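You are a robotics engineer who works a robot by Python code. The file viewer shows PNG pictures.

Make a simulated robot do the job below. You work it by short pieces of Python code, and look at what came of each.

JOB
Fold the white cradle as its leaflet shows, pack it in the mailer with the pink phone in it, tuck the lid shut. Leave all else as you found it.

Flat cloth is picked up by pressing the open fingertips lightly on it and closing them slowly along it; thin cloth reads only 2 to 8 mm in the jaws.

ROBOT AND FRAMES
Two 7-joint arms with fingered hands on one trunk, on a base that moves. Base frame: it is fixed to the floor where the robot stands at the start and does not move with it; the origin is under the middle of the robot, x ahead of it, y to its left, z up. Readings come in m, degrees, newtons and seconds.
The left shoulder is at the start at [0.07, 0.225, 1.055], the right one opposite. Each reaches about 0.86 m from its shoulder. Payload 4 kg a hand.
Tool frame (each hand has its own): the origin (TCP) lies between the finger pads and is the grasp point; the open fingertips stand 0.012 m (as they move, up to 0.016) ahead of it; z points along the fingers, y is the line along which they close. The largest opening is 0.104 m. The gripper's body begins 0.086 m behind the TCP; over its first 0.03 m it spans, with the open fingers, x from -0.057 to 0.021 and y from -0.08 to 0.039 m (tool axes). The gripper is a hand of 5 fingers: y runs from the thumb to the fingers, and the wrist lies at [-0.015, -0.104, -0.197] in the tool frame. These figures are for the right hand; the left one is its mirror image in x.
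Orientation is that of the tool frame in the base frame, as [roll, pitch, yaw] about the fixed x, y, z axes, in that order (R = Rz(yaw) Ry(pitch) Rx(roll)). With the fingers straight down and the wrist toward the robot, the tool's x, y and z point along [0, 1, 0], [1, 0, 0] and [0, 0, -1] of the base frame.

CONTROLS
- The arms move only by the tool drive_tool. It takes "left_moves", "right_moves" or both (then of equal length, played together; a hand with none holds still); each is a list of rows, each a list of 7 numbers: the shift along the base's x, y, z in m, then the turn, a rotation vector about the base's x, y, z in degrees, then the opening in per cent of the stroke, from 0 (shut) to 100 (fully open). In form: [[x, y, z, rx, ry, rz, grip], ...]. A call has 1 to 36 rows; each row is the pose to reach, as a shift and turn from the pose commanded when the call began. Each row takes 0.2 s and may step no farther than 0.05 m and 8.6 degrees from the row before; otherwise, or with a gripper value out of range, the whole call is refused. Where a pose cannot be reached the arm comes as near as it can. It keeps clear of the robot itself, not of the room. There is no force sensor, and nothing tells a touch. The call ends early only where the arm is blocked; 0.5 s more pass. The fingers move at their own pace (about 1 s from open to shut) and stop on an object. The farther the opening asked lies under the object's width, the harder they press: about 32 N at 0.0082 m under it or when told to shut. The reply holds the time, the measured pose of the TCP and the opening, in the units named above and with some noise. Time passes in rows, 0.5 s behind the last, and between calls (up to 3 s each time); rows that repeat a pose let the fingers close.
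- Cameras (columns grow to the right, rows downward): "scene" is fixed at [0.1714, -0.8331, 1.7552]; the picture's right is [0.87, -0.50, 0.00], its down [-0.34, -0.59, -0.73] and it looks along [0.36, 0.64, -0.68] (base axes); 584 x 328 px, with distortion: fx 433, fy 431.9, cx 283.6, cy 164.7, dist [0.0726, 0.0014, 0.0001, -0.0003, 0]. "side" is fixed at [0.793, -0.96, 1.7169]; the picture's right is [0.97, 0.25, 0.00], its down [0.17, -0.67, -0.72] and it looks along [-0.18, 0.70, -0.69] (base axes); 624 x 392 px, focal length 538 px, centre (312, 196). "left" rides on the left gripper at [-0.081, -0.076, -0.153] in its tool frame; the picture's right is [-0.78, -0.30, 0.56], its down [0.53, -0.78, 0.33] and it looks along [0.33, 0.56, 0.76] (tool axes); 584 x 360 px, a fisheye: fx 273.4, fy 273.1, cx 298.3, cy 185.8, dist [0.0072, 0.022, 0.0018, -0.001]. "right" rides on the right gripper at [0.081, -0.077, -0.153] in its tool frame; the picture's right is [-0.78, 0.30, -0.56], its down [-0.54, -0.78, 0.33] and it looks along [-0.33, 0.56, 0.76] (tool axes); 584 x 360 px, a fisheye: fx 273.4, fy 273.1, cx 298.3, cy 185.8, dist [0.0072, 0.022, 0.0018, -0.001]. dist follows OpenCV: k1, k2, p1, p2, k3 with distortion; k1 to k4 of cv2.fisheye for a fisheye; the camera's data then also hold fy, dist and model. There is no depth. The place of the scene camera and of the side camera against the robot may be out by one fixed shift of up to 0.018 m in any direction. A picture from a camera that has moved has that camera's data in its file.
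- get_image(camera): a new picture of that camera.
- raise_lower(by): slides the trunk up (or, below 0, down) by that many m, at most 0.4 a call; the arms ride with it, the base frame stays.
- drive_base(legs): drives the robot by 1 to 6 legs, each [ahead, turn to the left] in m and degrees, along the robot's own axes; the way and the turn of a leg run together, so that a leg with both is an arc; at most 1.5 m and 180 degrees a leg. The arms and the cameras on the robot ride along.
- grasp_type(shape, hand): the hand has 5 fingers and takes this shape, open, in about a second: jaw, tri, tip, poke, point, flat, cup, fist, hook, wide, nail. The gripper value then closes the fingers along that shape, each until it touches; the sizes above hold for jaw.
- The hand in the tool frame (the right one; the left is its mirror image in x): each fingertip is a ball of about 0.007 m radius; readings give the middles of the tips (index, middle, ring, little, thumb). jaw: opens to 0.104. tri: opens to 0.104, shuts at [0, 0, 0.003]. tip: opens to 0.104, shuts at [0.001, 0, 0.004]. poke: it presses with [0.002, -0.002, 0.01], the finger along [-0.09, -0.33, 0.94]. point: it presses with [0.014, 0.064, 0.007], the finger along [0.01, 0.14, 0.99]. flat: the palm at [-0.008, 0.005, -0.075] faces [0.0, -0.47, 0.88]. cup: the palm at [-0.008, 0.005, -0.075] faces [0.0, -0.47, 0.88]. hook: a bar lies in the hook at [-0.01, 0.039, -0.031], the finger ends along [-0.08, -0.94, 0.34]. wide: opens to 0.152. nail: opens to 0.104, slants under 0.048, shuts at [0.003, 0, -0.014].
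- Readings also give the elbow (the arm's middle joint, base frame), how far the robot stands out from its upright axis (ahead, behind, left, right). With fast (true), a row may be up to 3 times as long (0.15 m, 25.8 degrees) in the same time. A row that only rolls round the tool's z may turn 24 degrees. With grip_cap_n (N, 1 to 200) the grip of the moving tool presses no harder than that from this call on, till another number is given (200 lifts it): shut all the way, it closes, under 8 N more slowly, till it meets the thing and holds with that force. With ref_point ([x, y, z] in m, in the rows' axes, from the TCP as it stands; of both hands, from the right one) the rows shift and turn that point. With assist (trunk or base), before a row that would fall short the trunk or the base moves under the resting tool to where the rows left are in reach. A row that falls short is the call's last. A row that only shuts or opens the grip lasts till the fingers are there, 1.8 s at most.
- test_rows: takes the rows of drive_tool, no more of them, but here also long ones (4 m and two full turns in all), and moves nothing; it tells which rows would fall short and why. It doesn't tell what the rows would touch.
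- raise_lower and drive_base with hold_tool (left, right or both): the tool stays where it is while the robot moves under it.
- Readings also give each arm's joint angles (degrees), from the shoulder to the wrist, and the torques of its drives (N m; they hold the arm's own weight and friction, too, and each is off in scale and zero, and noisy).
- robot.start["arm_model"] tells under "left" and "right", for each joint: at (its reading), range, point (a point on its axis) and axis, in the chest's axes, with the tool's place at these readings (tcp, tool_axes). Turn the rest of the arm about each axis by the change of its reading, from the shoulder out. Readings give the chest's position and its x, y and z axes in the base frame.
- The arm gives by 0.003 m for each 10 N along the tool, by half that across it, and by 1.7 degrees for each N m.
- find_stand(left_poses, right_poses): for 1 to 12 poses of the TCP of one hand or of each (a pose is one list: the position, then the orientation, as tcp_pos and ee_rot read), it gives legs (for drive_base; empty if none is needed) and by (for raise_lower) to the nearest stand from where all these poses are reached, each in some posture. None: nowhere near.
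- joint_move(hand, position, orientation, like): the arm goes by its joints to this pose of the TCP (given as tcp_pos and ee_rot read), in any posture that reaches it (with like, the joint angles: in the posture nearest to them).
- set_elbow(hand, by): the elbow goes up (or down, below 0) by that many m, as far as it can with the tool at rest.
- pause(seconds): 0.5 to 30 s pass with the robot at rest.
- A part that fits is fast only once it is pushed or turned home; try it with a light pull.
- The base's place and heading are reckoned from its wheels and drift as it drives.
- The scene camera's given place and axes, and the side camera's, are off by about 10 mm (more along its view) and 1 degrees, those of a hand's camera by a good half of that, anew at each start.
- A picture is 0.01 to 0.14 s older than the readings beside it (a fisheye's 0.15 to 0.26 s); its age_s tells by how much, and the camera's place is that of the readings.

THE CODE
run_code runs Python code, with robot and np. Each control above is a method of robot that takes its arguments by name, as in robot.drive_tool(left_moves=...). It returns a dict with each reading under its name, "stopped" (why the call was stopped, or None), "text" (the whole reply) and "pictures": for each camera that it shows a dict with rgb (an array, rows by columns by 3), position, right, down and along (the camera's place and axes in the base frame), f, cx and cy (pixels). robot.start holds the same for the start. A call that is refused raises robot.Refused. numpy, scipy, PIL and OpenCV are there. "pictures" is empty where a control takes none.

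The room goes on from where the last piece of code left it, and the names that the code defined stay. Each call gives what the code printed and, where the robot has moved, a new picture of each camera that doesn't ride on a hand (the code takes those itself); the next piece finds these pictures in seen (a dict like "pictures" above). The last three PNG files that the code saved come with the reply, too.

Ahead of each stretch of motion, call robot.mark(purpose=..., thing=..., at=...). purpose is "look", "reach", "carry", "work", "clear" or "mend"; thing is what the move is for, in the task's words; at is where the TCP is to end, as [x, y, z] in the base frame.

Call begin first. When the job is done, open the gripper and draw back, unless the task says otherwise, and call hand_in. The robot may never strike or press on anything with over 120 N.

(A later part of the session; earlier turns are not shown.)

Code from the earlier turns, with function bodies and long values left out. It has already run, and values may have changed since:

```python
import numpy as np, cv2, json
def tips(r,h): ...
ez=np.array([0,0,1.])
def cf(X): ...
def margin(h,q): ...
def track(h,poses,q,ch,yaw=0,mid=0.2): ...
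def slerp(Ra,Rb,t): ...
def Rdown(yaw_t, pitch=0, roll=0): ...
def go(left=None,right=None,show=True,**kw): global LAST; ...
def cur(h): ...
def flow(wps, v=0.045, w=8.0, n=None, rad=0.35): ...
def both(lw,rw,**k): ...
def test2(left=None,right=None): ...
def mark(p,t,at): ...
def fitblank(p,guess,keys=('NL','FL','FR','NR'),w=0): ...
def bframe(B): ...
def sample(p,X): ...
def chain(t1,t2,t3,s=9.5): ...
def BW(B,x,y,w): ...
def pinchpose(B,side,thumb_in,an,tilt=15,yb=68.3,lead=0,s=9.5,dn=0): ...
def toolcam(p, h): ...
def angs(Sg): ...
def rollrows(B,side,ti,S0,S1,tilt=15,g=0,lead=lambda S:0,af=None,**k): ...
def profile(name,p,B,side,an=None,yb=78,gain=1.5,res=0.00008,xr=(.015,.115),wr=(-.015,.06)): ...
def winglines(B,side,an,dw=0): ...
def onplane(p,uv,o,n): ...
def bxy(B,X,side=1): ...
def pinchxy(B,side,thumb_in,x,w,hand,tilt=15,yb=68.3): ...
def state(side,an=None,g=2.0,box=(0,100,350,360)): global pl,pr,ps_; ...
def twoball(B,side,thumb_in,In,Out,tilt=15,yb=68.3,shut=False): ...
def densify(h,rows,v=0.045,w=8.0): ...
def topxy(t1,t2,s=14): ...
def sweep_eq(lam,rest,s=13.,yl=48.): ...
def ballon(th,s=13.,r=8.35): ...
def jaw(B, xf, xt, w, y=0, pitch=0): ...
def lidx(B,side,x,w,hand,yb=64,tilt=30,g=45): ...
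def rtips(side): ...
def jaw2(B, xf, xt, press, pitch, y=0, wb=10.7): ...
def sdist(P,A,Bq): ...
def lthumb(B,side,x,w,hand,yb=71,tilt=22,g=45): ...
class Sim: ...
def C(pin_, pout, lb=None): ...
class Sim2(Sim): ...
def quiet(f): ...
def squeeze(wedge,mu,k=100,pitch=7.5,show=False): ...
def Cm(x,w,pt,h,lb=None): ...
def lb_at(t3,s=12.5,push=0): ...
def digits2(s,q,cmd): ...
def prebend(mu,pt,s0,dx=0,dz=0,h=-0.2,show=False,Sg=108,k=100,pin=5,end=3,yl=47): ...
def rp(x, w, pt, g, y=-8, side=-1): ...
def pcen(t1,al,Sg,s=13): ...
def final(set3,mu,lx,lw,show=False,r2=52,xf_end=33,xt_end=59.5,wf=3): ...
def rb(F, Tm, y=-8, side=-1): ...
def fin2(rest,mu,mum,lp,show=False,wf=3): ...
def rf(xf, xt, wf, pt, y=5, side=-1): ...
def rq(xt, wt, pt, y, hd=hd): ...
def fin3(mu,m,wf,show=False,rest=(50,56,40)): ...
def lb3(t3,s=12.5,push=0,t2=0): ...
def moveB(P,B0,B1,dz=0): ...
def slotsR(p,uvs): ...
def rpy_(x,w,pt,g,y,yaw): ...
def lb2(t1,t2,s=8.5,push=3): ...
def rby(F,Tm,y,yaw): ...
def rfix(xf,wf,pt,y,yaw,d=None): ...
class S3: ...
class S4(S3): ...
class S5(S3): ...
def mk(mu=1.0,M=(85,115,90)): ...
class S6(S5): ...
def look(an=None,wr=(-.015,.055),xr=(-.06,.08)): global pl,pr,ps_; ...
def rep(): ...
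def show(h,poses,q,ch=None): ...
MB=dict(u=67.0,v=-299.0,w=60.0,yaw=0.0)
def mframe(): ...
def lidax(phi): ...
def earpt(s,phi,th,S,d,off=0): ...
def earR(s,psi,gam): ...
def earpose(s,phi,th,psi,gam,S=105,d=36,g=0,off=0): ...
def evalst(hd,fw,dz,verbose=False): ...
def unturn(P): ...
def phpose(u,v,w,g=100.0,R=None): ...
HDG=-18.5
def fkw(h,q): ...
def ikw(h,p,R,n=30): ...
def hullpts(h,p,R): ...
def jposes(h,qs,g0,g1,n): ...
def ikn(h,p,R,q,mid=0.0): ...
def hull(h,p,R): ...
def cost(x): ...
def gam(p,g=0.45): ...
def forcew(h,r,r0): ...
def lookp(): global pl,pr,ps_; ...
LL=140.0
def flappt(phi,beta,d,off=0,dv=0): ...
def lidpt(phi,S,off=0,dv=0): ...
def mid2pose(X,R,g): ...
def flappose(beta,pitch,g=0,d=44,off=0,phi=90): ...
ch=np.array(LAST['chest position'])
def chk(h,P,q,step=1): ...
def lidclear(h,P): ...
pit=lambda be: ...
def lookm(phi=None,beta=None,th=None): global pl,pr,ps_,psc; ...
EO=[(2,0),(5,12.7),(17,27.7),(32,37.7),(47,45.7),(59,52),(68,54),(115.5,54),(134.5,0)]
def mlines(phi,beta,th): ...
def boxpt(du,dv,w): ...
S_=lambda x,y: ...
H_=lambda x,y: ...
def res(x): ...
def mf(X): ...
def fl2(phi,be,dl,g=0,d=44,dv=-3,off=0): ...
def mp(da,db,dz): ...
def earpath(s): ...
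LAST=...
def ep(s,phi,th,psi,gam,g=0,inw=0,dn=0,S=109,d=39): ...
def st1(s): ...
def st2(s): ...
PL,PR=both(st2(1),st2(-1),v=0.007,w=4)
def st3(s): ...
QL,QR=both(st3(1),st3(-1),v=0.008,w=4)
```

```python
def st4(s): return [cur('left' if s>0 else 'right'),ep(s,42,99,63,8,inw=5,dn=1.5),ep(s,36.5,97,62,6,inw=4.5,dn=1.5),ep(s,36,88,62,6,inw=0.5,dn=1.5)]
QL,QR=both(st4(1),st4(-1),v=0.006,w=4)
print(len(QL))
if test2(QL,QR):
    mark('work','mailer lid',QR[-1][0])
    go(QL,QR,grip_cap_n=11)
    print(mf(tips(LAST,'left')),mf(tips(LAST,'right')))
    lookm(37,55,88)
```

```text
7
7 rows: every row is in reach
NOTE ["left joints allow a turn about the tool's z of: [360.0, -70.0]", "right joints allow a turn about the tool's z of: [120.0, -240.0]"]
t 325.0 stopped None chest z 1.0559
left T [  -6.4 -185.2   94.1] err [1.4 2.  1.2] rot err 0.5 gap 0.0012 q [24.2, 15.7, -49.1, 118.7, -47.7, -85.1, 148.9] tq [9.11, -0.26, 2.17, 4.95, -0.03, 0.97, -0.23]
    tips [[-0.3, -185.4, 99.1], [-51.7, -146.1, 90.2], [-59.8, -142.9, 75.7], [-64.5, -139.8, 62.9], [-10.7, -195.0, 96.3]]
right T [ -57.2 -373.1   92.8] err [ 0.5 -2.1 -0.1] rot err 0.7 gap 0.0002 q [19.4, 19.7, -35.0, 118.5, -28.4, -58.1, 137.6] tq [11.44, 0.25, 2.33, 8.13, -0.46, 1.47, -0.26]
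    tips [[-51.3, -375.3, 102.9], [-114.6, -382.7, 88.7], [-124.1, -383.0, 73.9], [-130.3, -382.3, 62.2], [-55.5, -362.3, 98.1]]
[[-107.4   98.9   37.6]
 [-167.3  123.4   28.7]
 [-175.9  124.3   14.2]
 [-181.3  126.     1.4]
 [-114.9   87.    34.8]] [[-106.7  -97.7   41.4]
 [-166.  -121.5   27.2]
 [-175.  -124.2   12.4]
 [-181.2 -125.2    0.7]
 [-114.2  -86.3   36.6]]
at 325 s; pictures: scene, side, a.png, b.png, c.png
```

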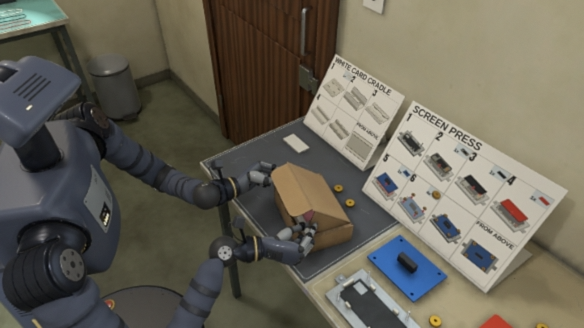

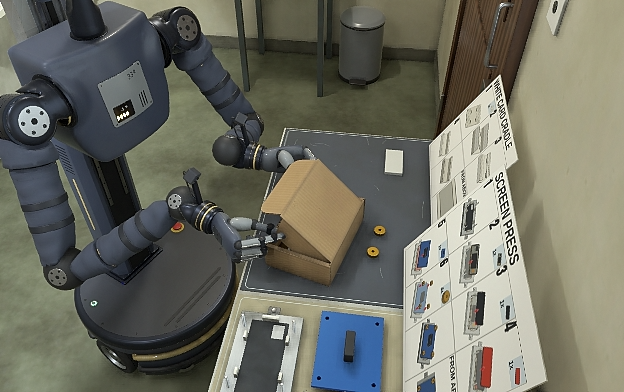

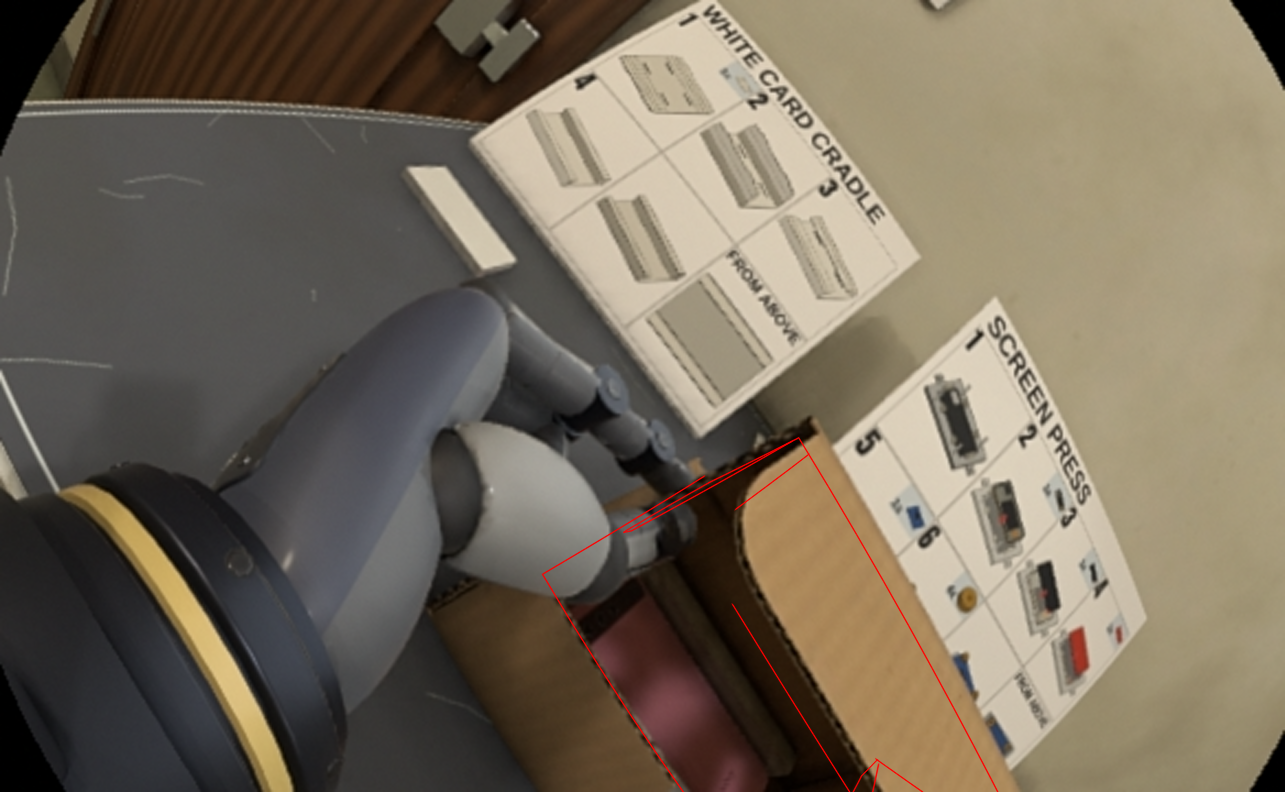

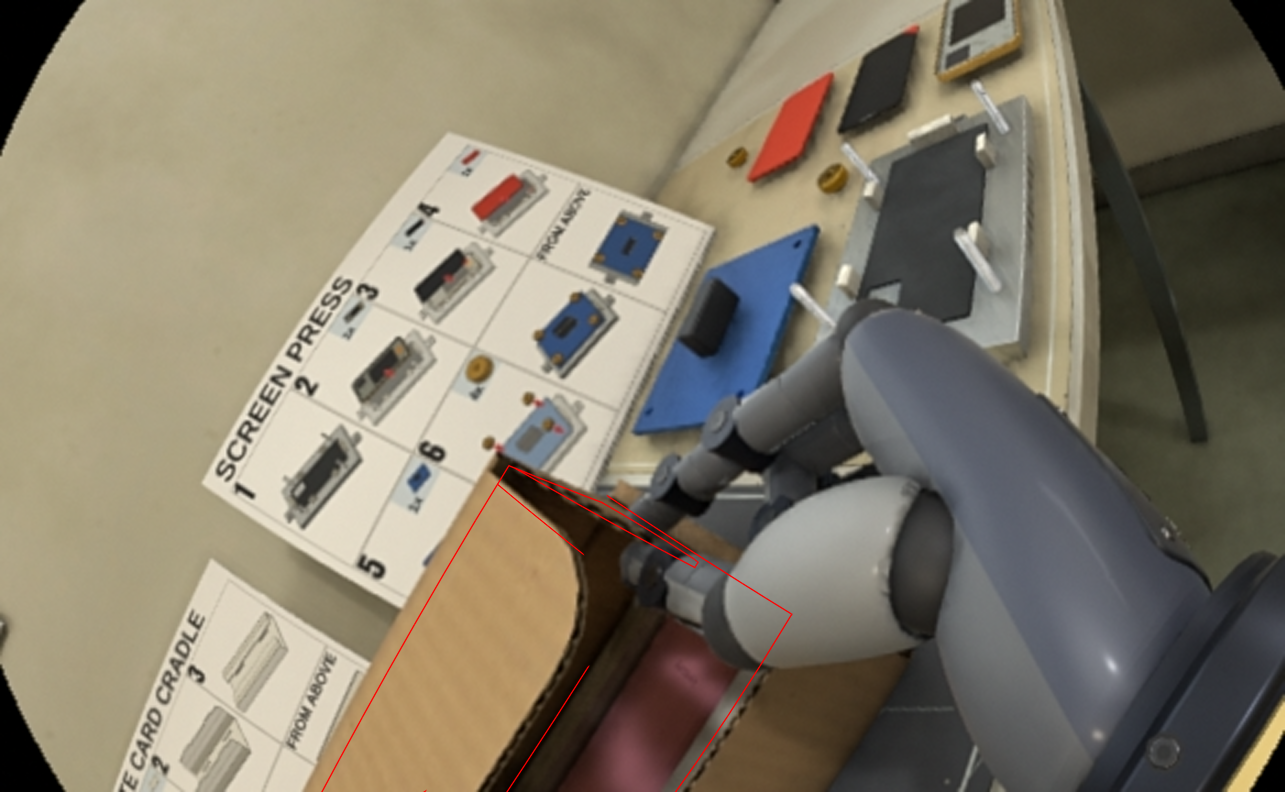

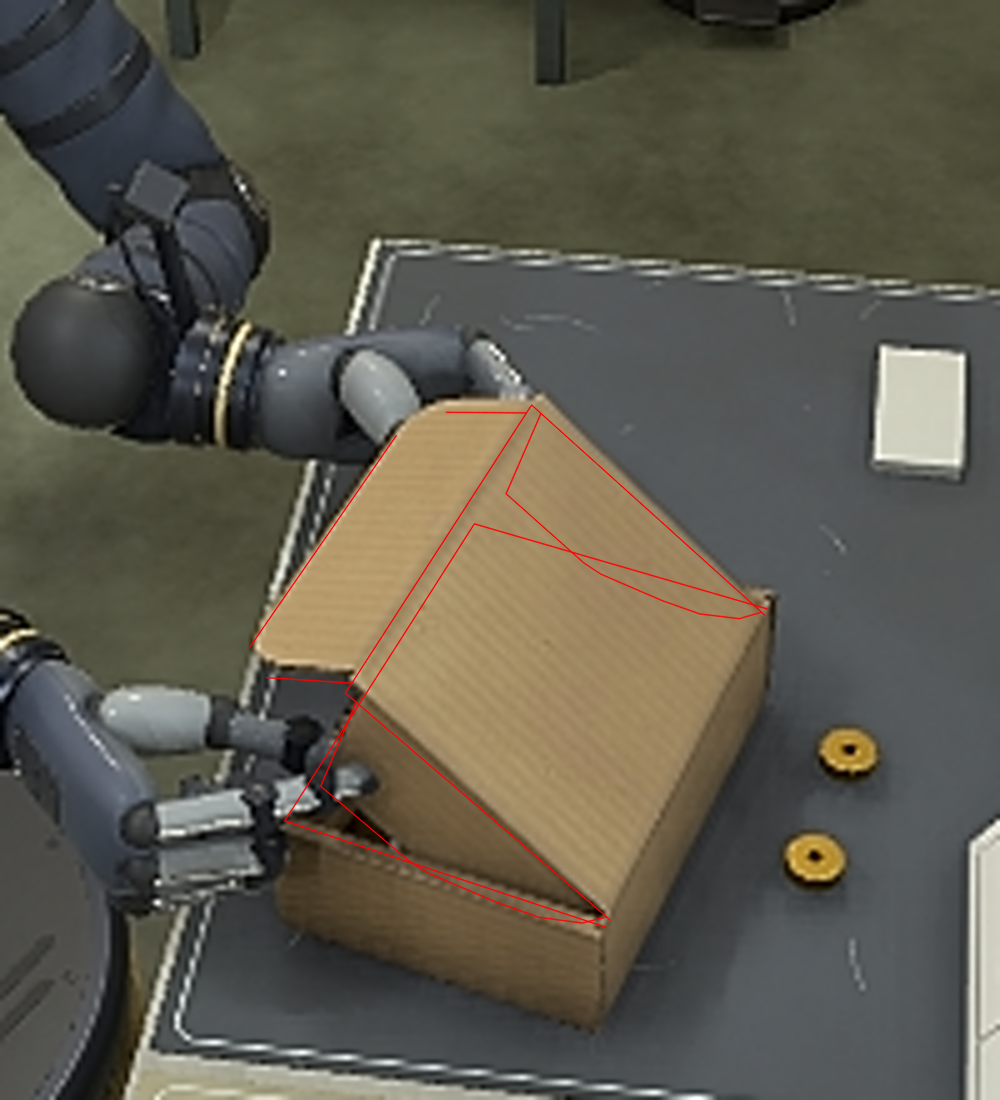

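```python
def sph(h,g):
    yt=7+0.52*g
    S=[(0,yt,3,7),(3,yt+9,-15,8),(8,yt*.5+27,-38,9),(10,yt*.25+28,-60,10),(12,28,-80,12),(0,-yt,2,7),(0,-yt-7,-22,9),(2,-yt*.5-26,-50,15),(3,-38,-80,20),
       (-10,15,-36,9),(-27,12,-43,9),(-42,8,-50,9),(-8,28,-82,12),(-28,28,-84,12),(-46,26,-88,12),(-15,0,-100,35),(-15,-45,-135,42),(-15,-104,-197,48),(81,-77,-153,28)]
    S=np.array(S,float)
    if h=='left': S[:,0]*=-1
    return S[:,:3]/1000,S[:,3]
def cloud(phi,beta,th=88):
    C=[];N=[]
    for S in np.arange(0,141,4):
        for dv in np.arange(-92,93,4): C.append(lidpt(phi,S,0,dv)); N.append('lid')
    for d in np.arange(0,58,3):
        for dv in np.arange(-87,88,3): C.append(flappt(phi,beta,d,0,dv)); N.append('flap')
    eo=np.array(EO)
    for s in (1,-1):
        for S in np.arange(2,135,3):
            for d in np.arange(0,np.interp(S,eo[:,0],eo[:,1])+1,3): C.append(earpt(s,phi,th,S,d)); N.append('ear')
        for da in np.arange(-145,3,3):
            for db in (99,104):
                for z in np.arange(-60,0,6).tolist()+[-2]: C.append(mp(da,s*db,z)); N.append('side')
    for db in np.arange(-105,106,3):
        for z in np.arange(-60,0,6).tolist()+[-2]: C+= [mp(-143.4,db,z),mp(0,db,z)]; N+=['front','back']
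    return np.array(C),N
from scipy.spatial import cKDTree
def clr(h,P,phi,beta,other=None,step=1):
    C,N=cloud(phi,beta); T=cKDTree(C)
    for i,(p,R,g) in enumerate(P):
        if i%step and i<len(P)-1: continue
        X,r=sph(h,g); X=p+X@R.T; d,j=T.query(X); c=d*1000-r-1.85; k=np.argmin(c); s=''
        if other is not None:
            oh='left' if h=='right' else 'right'; op=other[min(i,len(other)-1)]; Y,r2=sph(oh,op[2]); Y=op[0]+Y@op[1].T
            D=np.linalg.norm(X[:,None]-Y[None],axis=2)*1000-r[:,None]-r2[None]; s='hand %.0f %s'%(D.min(),np.unravel_index(D.argmin(),D.shape))
        print(i,mf(p)[0],'g %.0f'%g,'clr %.0f sph %d %s'%(c[k],k,N[j[k]]),s.replace('np.int64',''))
DD=54.; GD=(DD-14)/1.04
def sq(phi,beta,d=34,dv=-8,lift=0,push=0,dn=0,g=None):
    o,a,b=mframe(); t=np.radians(beta); r=8.5
    ts=LL+d*np.cos(t)+r*np.sin(t); tn=-d*np.sin(t)+r*np.cos(t)
    dn_=r-tn; fs=ts-np.sqrt(DD**2-dn_**2)
    T=lidpt(phi,ts,tn,dv); F=lidpt(phi,fs,r,dv); y=(F-T)/np.linalg.norm(F-T)
    pitch=np.degrees(np.arcsin(y@ez)); R=Rdown(MB['yaw'],pitch)
    return ((T+F)/2-R@np.array([0,0,.0028+lift/1000])+(push*a-dn*ez)/1000,R,GD if g is None else g)
o,a,b=mframe()
c0=cur('right'); K=sq(41,52,lift=14)
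rw=[c0,(c0[0]-0.004*a,c0[1],16),(c0[0]-0.045*a-0.004*b+0.004*ez,c0[1],20),(mp(-200,-122,72),slerp(c0[1],K[1],0.2),25),(mp(-192,-85,135),slerp(c0[1],K[1],0.62),GD),(mp(-145,-20,135),slerp(c0[1],K[1],0.95),GD),K]
PR=[rw[1]]+flow(rw[1:],v=0.03,w=8)
c1=cur('left'); PL=flow([c1,(c1[0]-0.003*ez,c1[1],0)],n=3)
clr('right',PR,41,52,other=PL)
test2(PL,PR)
qR=np.array(LAST['right_joint angles']); qL=np.array(LAST['left_joint angles'])
q2=chk('right',PR+[sq(39,52),sq(33,80),sq(26,108),sq(18,100)],qR,4)
```

```text
0 [-118.2  -95.2   31.4] g 16 clr 4 sph 0 ear hand 96 ((17), (17))
1 [-132.5  -96.6   32.8] g 17 clr 6 sph 0 ear hand 98 ((17), (17))
2 [-159.  -100.3   37.3] g 20 clr 25 sph 0 ear hand 109 ((17), (17))
3 [-175.1 -108.1   49.7] g 22 clr 30 sph 5 flap hand 135 ((17), (17))
4 [-189.7 -116.1   63. ] g 24 clr 36 sph 5 flap hand 164 ((17), (17))
5 [-197.9 -118.4   75.4] g 26 clr 41 sph 0 flap hand 174 ((7), (17))
6 [-198.1 -113.4   86.6] g 28 clr 36 sph 0 flap hand 174 ((7), (18))
7 [-196.8 -107.    97.5] g 30 clr 31 sph 0 flap hand 168 ((5), (18))
8 [-195.4 -100.6  108.5] g 33 clr 31 sph 0 flap hand 162 ((5), (18))
9 [-193.9  -94.1  119.4] g 35 clr 35 sph 0 flap hand 155 ((5), (18))
10 [-190.7  -86.   128. ] g 37 clr 39 sph 0 flap hand 149 ((5), (18))
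11 [-184.6  -75.4  133.3] g 38 clr 42 sph 0 flap hand 143 ((5), (18))
12 [-175.6  -62.3  135. ] g 38 clr 41 sph 0 flap hand 136 ((5), (18))
13 [-165.2  -48.   135. ] g 38 clr 37 sph 0 flap hand 130 ((5), (18))
14 [-154.8  -33.6  135. ] g 38 clr 34 sph 0 flap hand 125 ((6), (18))
15 [-142.6  -20.3  132. ] g 38 clr 27 sph 0 flap hand 122 ((7), (18))
16 [-122.5  -11.9  116. ] g 38 clr 12 sph 0 lid hand 111 ((5), (7))
17 [-111.8   -8.   107. ] g 38 clr 11 sph 0 lid hand 106 ((5), (7))
18 rows: every row is in reach
r [ -61.6 -369.9   92.9] [ 15.  15. -30. 119. -27. -55. 131.] e 0.0000 m 25 wrist [-277. -312.  101.] elbow [-538. -379.  -54.]
r [-136.1 -371.3  124.5] [ 12.  22. -20. 137.  -4. -67. 105.] e 0.0000 m 7 wrist [-354. -342.  165.] elbow [-572. -410.  -46.]
r [-137.5 -354.8  170. ] [ 42.  34. -27. 134.  30. -90.  90.] e 0.0000 m 10 wrist [-332. -364.  279.] elbow [-492. -514.   59.]
r [-108.4 -323.1  196.5] [ 82.  37. -57. 116.  59. -91.  80.] e 0.0000 m 24 wrist [-250. -340.  369.] elbow [-428. -549.  223.]
r [ -43.9 -288.3  177.5] [102.  20. -83.  88.  75. -85.  60.] e 0.0000 m 30 wrist [-128. -284.  385.] elbow [-358. -483.  321.]
r [ -37.  -286.2  105.4] [ 94.  27. -98. 114.  25. -76.  91.] e 0.0000 m 30 wrist [-218. -252.  232.] elbow [-380. -515.  268.]
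r [ -46.3 -283.7   90.3] [ 87.  28. -99. 118.   9. -80.  95.] e 0.0000 m 26 wrist [-243. -246.  190.] elbow [-384. -518.  235.]
at 325 s; pictures: scene, side
```

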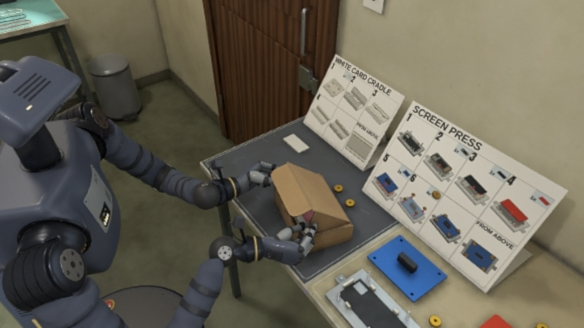

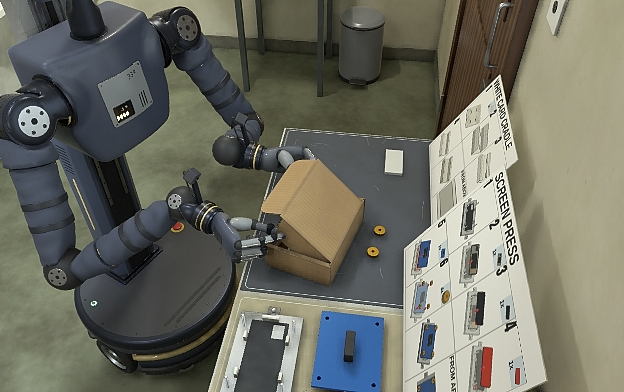

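```python
K=sq(41,52,lift=12)
rw=[(c0[0],c0[1],16),(c0[0]-0.040*a-0.004*b+0.004*ez,c0[1],20),(mp(-182,-118,70),slerp(c0[1],K[1],0.22),25),(mp(-176,-82,125),slerp(c0[1],K[1],0.62),GD),(mp(-135,-20,128),slerp(c0[1],K[1],0.95),GD),K]
PR=[rw[0]]+flow(rw,v=0.03,w=8)
clr('right',PR,42,52,other=[c1],step=2)
if test2(None,PR):
    mark('reach','mailer lid tuck flap',K[0])
    go(None,PR,grip_cap_n=32); r_free3=LAST
    print(mf(tips(LAST,'left'))[[0,4]],mf(tips(LAST,'right'))[[0,4]])
    lookm(41,52,88)
```

```text
0 [-114.2  -95.2   31.4] g 16 clr 4 sph 0 ear hand 96 ((17), (17))
2 [-153.1  -99.9   36.9] g 20 clr 20 sph 0 ear hand 107 ((17), (17))
4 [-172.8 -111.8   58.6] g 23 clr 27 sph 5 flap hand 153 ((17), (17))
6 [-180.9 -111.7   79.6] g 27 clr 27 sph 5 flap hand 171 ((5), (8))
8 [-178.8  -98.9   99.2] g 32 clr 20 sph 0 flap hand 164 ((5), (8))
10 [-175.5  -85.1  117.4] g 37 clr 24 sph 0 flap hand 155 ((6), (18))
12 [-163.9  -63.7  125.8] g 38 clr 28 sph 0 flap hand 142 ((6), (18))
14 [-146.3  -37.   127.2] g 38 clr 24 sph 0 flap hand 129 ((7), (18))
16 [-121.4  -12.9  114.4] g 38 clr 9 sph 0 flap hand 110 ((5), (7))
17 [-112.   -8.  105.] g 38 clr 7 sph 0 lid hand 103 ((5), (7))
18 rows: every row is in reach
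NOTE ["right joints allow a turn about the tool's z of: [90.0, -110.0]"]
t 330.0 stopped None chest z 1.056
right T [ -32.2 -285.6  167.4] err [0.6 1.8 0.9] rot err 0.1 gap 0.036 q [84.3, 12.1, -58.7, 83.9, 54.6, -101.1, 49.2] tq [17.79, 0.81, 7.2, 2.88, -0.64, 0.45, -0.03]
    tips [[-6.4, -293.2, 160.5], [-32.5, -294.7, 214.3], [-38.9, -309.7, 223.7], [-41.6, -319.5, 229.8], [-59.4, -278.2, 168.0]]
[[-108.2   97.8   34.2]
 [-115.4   86.    34.1]] [[ -85.    -6.8   99. ]
 [-140.1   -6.2  106.5]]
at 330 s; pictures: scene, side, a.png, b.png, c.png
```

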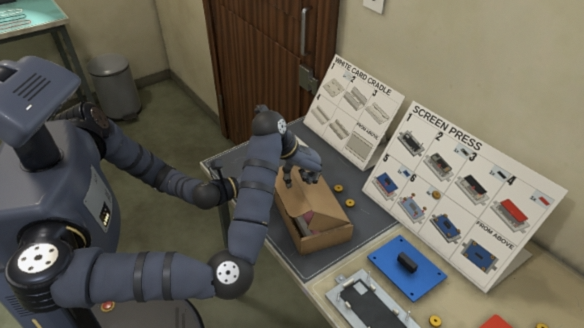

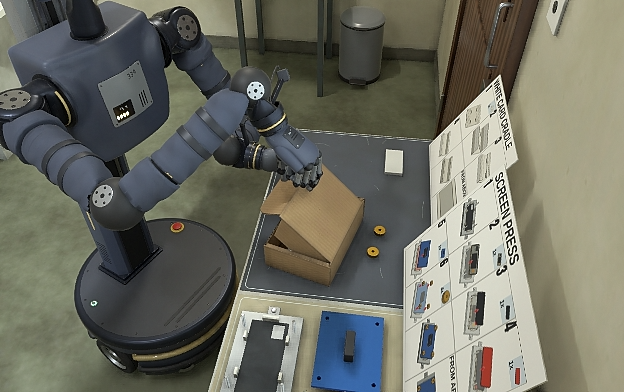

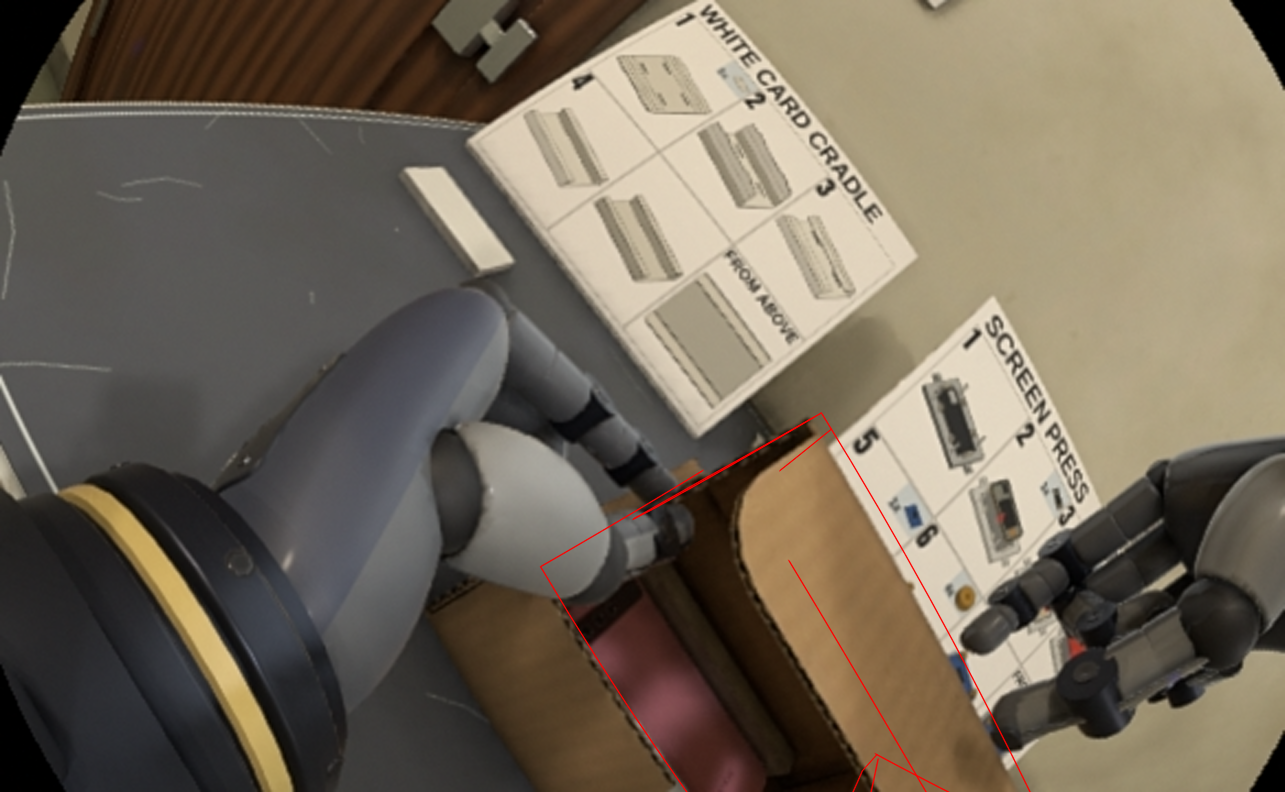

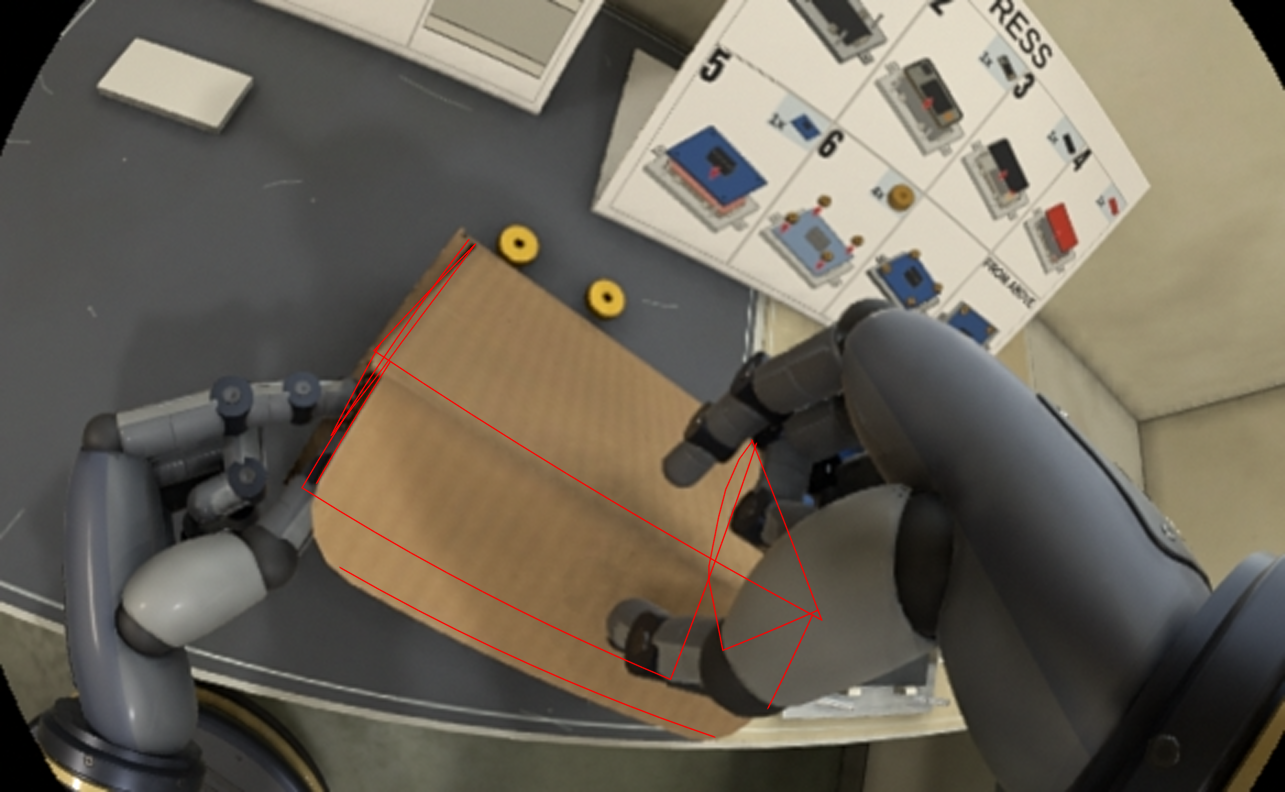

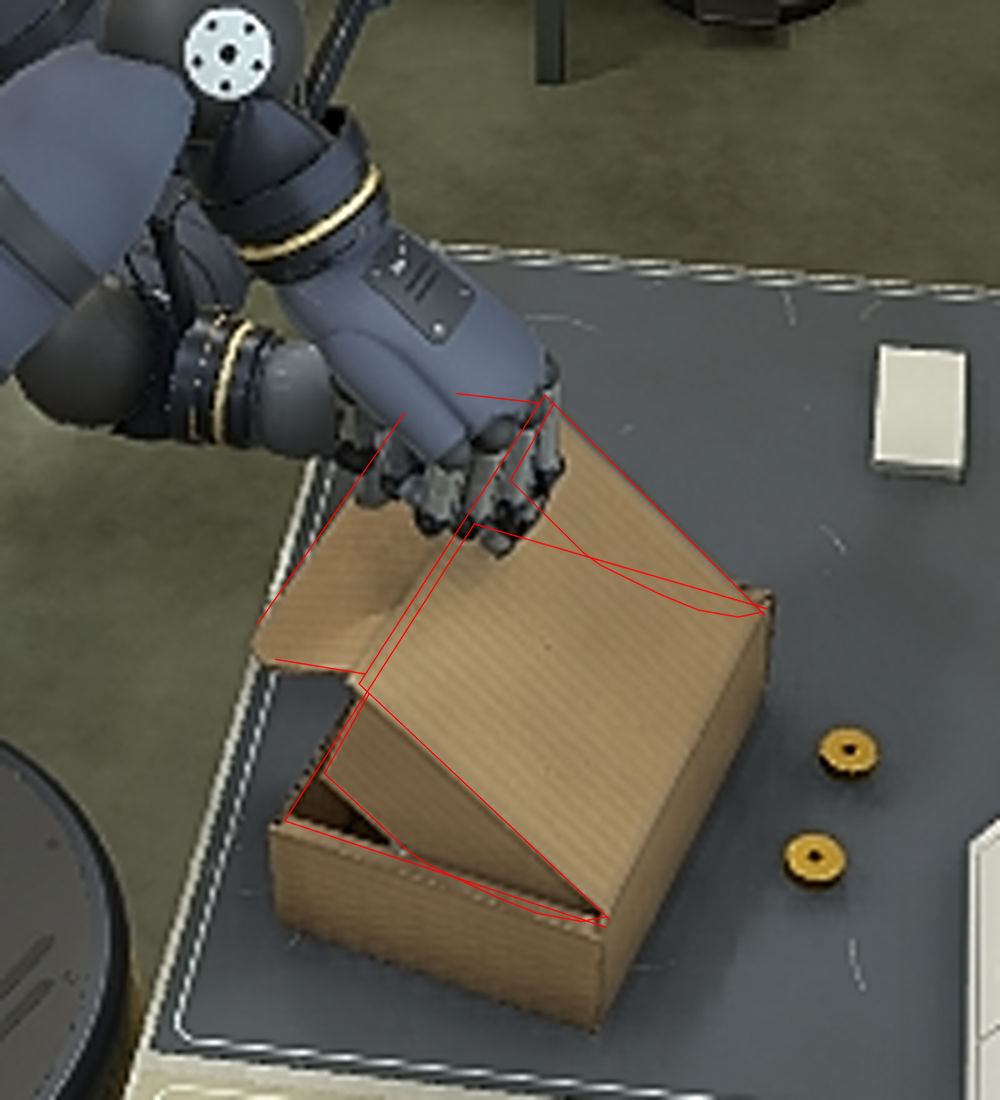

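```python
o,a,b=mframe()
qL=np.array(LAST['left_joint angles']); qR=np.array(LAST['right_joint angles'])
RSEQ=[sq(38.5,52),sq(33,80),sq(26,108,push=10),sq(18,100,push=8),sq(3,90)]
c1=cur('left')
def bs(Y,pi,ro,db=28,z=-16,da=11,g=0):
    R=Rdown(MB['yaw']+Y,pi,ro); return (mp(da,db,z)-R@np.array([0,0,.003]),R,g)
def lpath(B):
    return [(c1[0],c1[1],16),(c1[0]-0.034*a+0.004*b+0.004*ez,c1[1],20),(mp(-150,150,55),slerp(c1[1],B[1],0.15),15),(mp(-70,160,62),slerp(c1[1],B[1],0.55),5),(mp(25,105,45),slerp(c1[1],B[1],0.9),0),(B[0]+0.014*a+0.02*ez+0.015*b,B[1],0),B]
for Y,pi,ro in ((-60,20,0),(-60,20,20),(-60,20,-20),(-75,25,15),(-75,25,-15),(-50,30,-25),(-50,30,25)):
    B=bs(Y,pi,ro); print((Y,pi,ro),'z',np.round([B[1][:,2]@v for v in (a,b,ez)],2))
    P=flow(lpath(B),v=0.035,w=8); tr=track('left',[p[:2] for p in P],qL,ch,yaw=HDG)
    print('   rows',len(P),'q',np.round(tr[-1][0]),'min margin %.0f'%min(margin('left',q) for q,e in tr),'err %.4f'%max(e for q,e in tr))
    clr('left',[B]*2,38,52,other=[RSEQ[0],RSEQ[2]])
    X,r=sph('left',0); X=B[0]+X@B[1].T; T=np.array([cf(x) for x in X]); k=np.argmax(T[:,0]+r); print('   far',T[k],r[k])
```

```text
(-60, 20, 0) z [ 0.17 -0.3  -0.94]
   rows 20 q [ 77.  29. -77.  70.  93. -37. -19.] min margin 9 err 0.0001
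0 [ 10.5  28.9 -13.2] g 0 clr -8 sph 18 lid hand 68 ((15), (2))
1 [ 10.5  28.9 -13.2] g 0 clr -8 sph 18 lid hand 55 ((18), (4))
   far [ 138.1 -266.7  139.9] 12.0
(-60, 20, 20) z [ 0.46 -0.11 -0.88]
   rows 20 q [ 74.  30. -77.  84.  48. -39.  11.] min margin 9 err 0.0001
0 [  9.6  28.3 -13.4] g 0 clr -25 sph 18 flap hand 36 ((15), (1))
1 [  9.6  28.3 -13.4] g 0 clr -25 sph 18 flap hand 24 ((18), (7))
   far [ 112.3 -265.5  108.5] 9.0
(-60, 20, -20) z [-0.14 -0.45 -0.88]
   rows 19 q [  90.   22. -108.   47.  -18.   45.  124.] min margin 9 err 0.0001
0 [ 11.4  29.3 -13.4] g 0 clr -3 sph 6 lid hand 93 ((18), (3))
1 [ 11.4  29.3 -13.4] g 0 clr -3 sph 6 lid hand 94 ((2), (0))
   far [ 134.2 -108.9  181.7] 48.0
(-75, 25, 15) z [ 0.36 -0.33 -0.88]
   rows 21 q [ 100.   28. -122.   74.   -3.   12.   90.] min margin 10 err 0.0001
0 [  9.9  29.  -13.4] g 0 clr -13 sph 7 lid hand 54 ((4), (1))
1 [  9.9  29.  -13.4] g 0 clr -13 sph 7 lid hand 47 ((4), (1))
   far [ 122.3 -266.   105.1] 9.0
(-75, 25, -15) z [-0.14 -0.46 -0.88]
   rows 20 q [ 84.  15. -96.  28. -21.  64. 109.] min margin 10 err 0.0001
0 [ 11.4  29.4 -13.4] g 0 clr 0 sph 6 lid hand 92 ((4), (2))
1 [ 11.4  29.4 -13.4] g 0 clr 0 sph 6 lid hand 87 ((2), (0))
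   far [ 162.2 -110.9  173.1] 48.0
(-50, 30, -25) z [-0.03 -0.62 -0.78]
   rows 18 q [  88.   29. -107.   59.   -1.   30.  111.] min margin 9 err 0.0001
0 [ 11.1  29.9 -13.6] g 0 clr -11 sph 7 lid hand 101 ((4), (2))
1 [ 11.1  29.9 -13.6] g 0 clr -11 sph 7 lid hand 96 ((2), (0))
   far [ 164.3 -243.1  113.1] 12.0
(-50, 30, 25) z [ 0.62 -0.08 -0.78]
   rows 19 q [ 61.  28. -66.  92.  13. -46.  33.] min margin 10 err 0.0001
0 [  9.2  28.2 -13.6] g 0 clr -40 sph 16 lid hand 27 ((15), (1))
1 [  9.2  28.2 -13.6] g 0 clr -40 sph 16 lid hand 6 ((18), (7))
   far [  98.7 -254.7  106.5] 9.0
at 330 s; pictures: none, as the robot has not moved
```

```python
B=bs(-62,12,-17,db=28,z=-14,da=10.5)
def lpath(B):
    return [(c1[0],c1[1],16),(c1[0]-0.034*a+0.004*b+0.004*ez,c1[1],20),(mp(-138,140,55),slerp(c1[1],B[1],0.15),15),(mp(-65,148,62),slerp(c1[1],B[1],0.55),5),(mp(22,105,40),slerp(c1[1],B[1],0.9),0),(B[0]+0.012*a+0.014*ez+0.012*b,B[1],0),B]
lw=lpath(B); PL=[lw[0]]+flow(lw,v=0.035,w=8)
PRd=flow([cur('right'),sq(38,52,dn=1.5)],v=0.008)
print(len(PRd))
clr('left',PL,38,52,other=[PRd[-1]])
test2([c1]*len(PRd)+PL,PRd)
chk('left',PL,qL,3)
X,r=sph('left',0); X=B[0]+X@B[1].T; print(np.c_[np.array([cf(x) for x in X]),r])
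```

```text
4
0 [-114.2   95.2   31.4] g 16 clr 4 sph 0 ear hand 89 ((7), (5))
1 [-130.8   97.2   33.3] g 18 clr 7 sph 0 ear hand 90 ((5), (5))
2 [-146.2  106.9   39.1] g 19 clr 20 sph 0 ear hand 96 ((5), (5))
3 [-142.2  123.1   46.9] g 17 clr 24 sph 5 ear hand 110 ((5), (5))
4 [-136.8  136.3   53.3] g 15 clr 32 sph 5 ear hand 118 ((18), (18))
5 [-127.6  141.1   56. ] g 14 clr 33 sph 5 ear hand 117 ((18), (18))
6 [-116.8  142.3   57. ] g 12 clr 32 sph 5 ear hand 115 ((18), (18))
7 [-105.9  143.5   58.1] g 11 clr 34 sph 5 ear hand 113 ((18), (18))
8 [-95.  144.7  59.1] g 9 clr 37 sph 5 ear hand 112 ((18), (18))
9 [-84.2 145.8  60.1] g 8 clr 40 sph 5 ear hand 112 ((18), (18))
10 [-72.5 145.4  60.2] g 6 clr 41 sph 5 ear hand 111 ((18), (18))
11 [-60.  142.9  59.2] g 5 clr 41 sph 5 ear hand 110 ((18), (18))
12 [-46.5 138.3  57. ] g 4 clr 38 sph 5 ear hand 109 ((18), (18))
13 [-32.  131.7  53.7] g 3 clr 34 sph 5 ear hand 108 ((18), (18))
14 [-17.2 124.4  49.9] g 2 clr 31 sph 5 ear hand 109 ((18), (18))
15 [ -2.4 117.1  46.2] g 1 clr 30 sph 5 ear hand 112 ((18), (18))
16 [ 12.3 109.7  42.4] g 1 clr 32 sph 5 ear hand 116 ((18), (18))
17 [21.3 93.6 33.4] g 0 clr 25 sph 5 ear hand 115 ((18), (18))
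18 [22.6 65.7 17.2] g 0 clr 14 sph 5 lid hand 108 ((18), (4))
19 [20.1 38.2 -0.5] g 0 clr 8 sph 5 back hand 80 ((18), (4))
20 [ 11.   28.9 -11.2] g 0 clr -1 sph 5 back hand 71 ((18), (4))
25 rows: every row is in reach
l [  -7.8 -187.2   92.9] [ 17.   9. -42. 119. -52. -78. 142.] e 0.0001 m 25 wrist [-223. -128.  101.] elbow [-292.  130.  -57.]
l [ -27.6 -152.9  108.4] [  7.  10. -31. 131. -43. -64. 123.] e 0.0000 m 13 wrist [-232.  -62.  114.] elbow [-341.  162.  -71.]
l [   2.  -141.   118.5] [ 11.  28. -22. 131. -11. -51. 106.] e 0.0000 m 13 wrist [-165.    7.  130.] elbow [-278.  246.  -33.]
l [  34.4 -146.2  121.6] [ 27.  49. -30. 120.  21. -34.  90.] e 0.0000 m 24 wrist [-81.  42. 156.] elbow [-202.  311.   58.]
l [  68.8 -163.4  118.5] [ 65.  58. -69. 101.  75. -17.  44.] e 0.0000 m 43 wrist [ 10.  41. 188.] elbow [-138.  314.  179.]
l [ 105.7 -195.4  107.7] [ 70.  42. -62.  75. 109. -43. -10.] e 0.0000 m 55 wrist [100.  -2. 220.] elbow [-102.  230.  173.]
l [ 116.4 -251.6   78.7] [ 76.  22. -58.  46. 105. -64. -32.] e 0.0000 m 44 wrist [148. -89. 228.] elbow [-88. 109. 187.]
l [  95.6 -284.    50.3] [ 75.  16. -58.  43. 100. -65. -35.] e 0.0000 m 39 wrist [ 135. -131.  209.] elbow [-94.  77. 179.]
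[[  96.4 -291.4   49.     7. ]
 [  99.8 -295.8   68.5    8. ]
 [ 103.8 -304.5   94.5    9. ]
 [ 107.  -298.4  115.5   10. ]
 [ 109.6 -291.8  134.4   12. ]
 [  93.6 -277.8   47.     7. ]
 [  97.8 -264.9   68.     9. ]
 [  99.4 -243.2   91.5   15. ]
 [ 103.8 -227.5  118.1   20. ]
 [ 117.  -287.4   84.2    9. ]
 [ 134.1 -280.2   85.3    9. ]
 [ 149.1 -272.3   86.7    9. ]
 [ 129.  -288.3  130.5   12. ]
 [ 148.4 -284.7  126.7   12. ]
 [ 165.9 -279.   124.9   12. ]
 [ 133.9 -255.8  139.6   35. ]
 [ 132.6 -203.8  162.9   42. ]
 [ 134.7 -131.5  208.7   48. ]
 [  39.2 -183.3  200.6   28. ]]
at 330 s; pictures: scene, side
```

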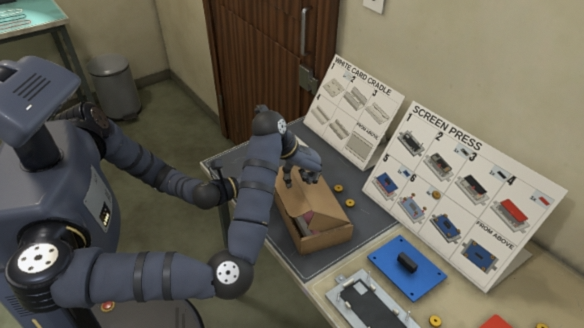

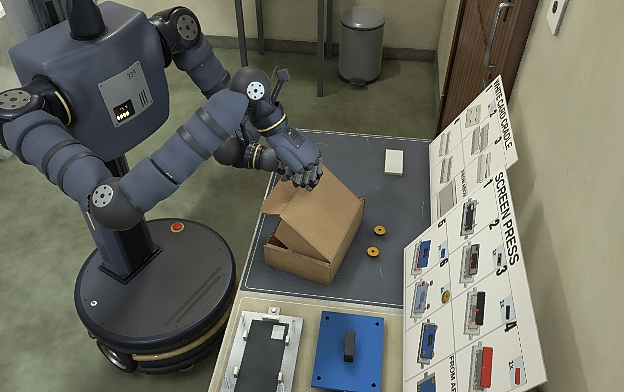

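```python
B=bs(-62,12,-17,db=28,z=-14,da=12.5)
lw=lpath(B); PL=[lw[0]]+flow(lw,v=0.035,w=8)
PL=[(p,R,18 if i<6 else 0) for i,(p,R,g) in enumerate(PL)]
mark('work','mailer lid',PRd[-1][0])
go(None,PRd)
print(mf(tips(LAST,'right'))[[0,4]])
mark('reach','mailer back wall',B[0])
go(PL,None); r_free4=LAST
print(mf(tips(LAST,'left'))[[0,4]],mf(tips(LAST,'right'))[[0,4]])
lookm(38,52,88)
```

```text
NOTE ["right joints allow a turn about the tool's z of: [100.0, -120.0]"]
t 331.1 stopped None chest z 1.0555
right T [ -38.9 -284.8  150.5] err [-0.1  0.9  3.5] rot err 0.2 gap 0.0365 q [82.2, 14.7, -60.8, 89.8, 52.5, -98.7, 52.4] tq [16.73, 0.97, 6.29, 2.57, -0.53, 0.27, -0.01]
    tips [[-12.7, -292.6, 145.1], [-41.6, -293.2, 197.5], [-48.5, -308.0, 206.7], [-51.6, -317.7, 212.9], [-66.1, -277.5, 149.6]]
[[ -91.3   -7.8   83.6]
 [-146.7   -7.2   88.1]]
NOTE ["left joints allow a turn about the tool's z of: [10.0, -30.0]"]
t 336.8 stopped None chest z 1.0509
left T [  98.  -286.3   50.1] err [ 0.5 -1.8 -0.2] rot err 0.2 gap 0.0 q [99.6, 13.1, -132.2, 40.9, 1.0, 49.6, 122.4] tq [20.01, 1.75, 4.33, -3.66, 0.98, -0.21, -0.06]
    tips [[94.4, -292.6, 48.7], [120.6, -268.2, 102.6], [136.2, -261.8, 104.1], [147.6, -257.1, 104.1], [96.5, -282.9, 46.4]]
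[[ 12.2  20.3 -12.8]
 [ 11.6  30.2 -15.1]] [[ -90.6   -7.7   82. ]
 [-146.    -7.2   86.7]]
at 337 s; pictures: scene, side, a.png, b.png, c.png
```

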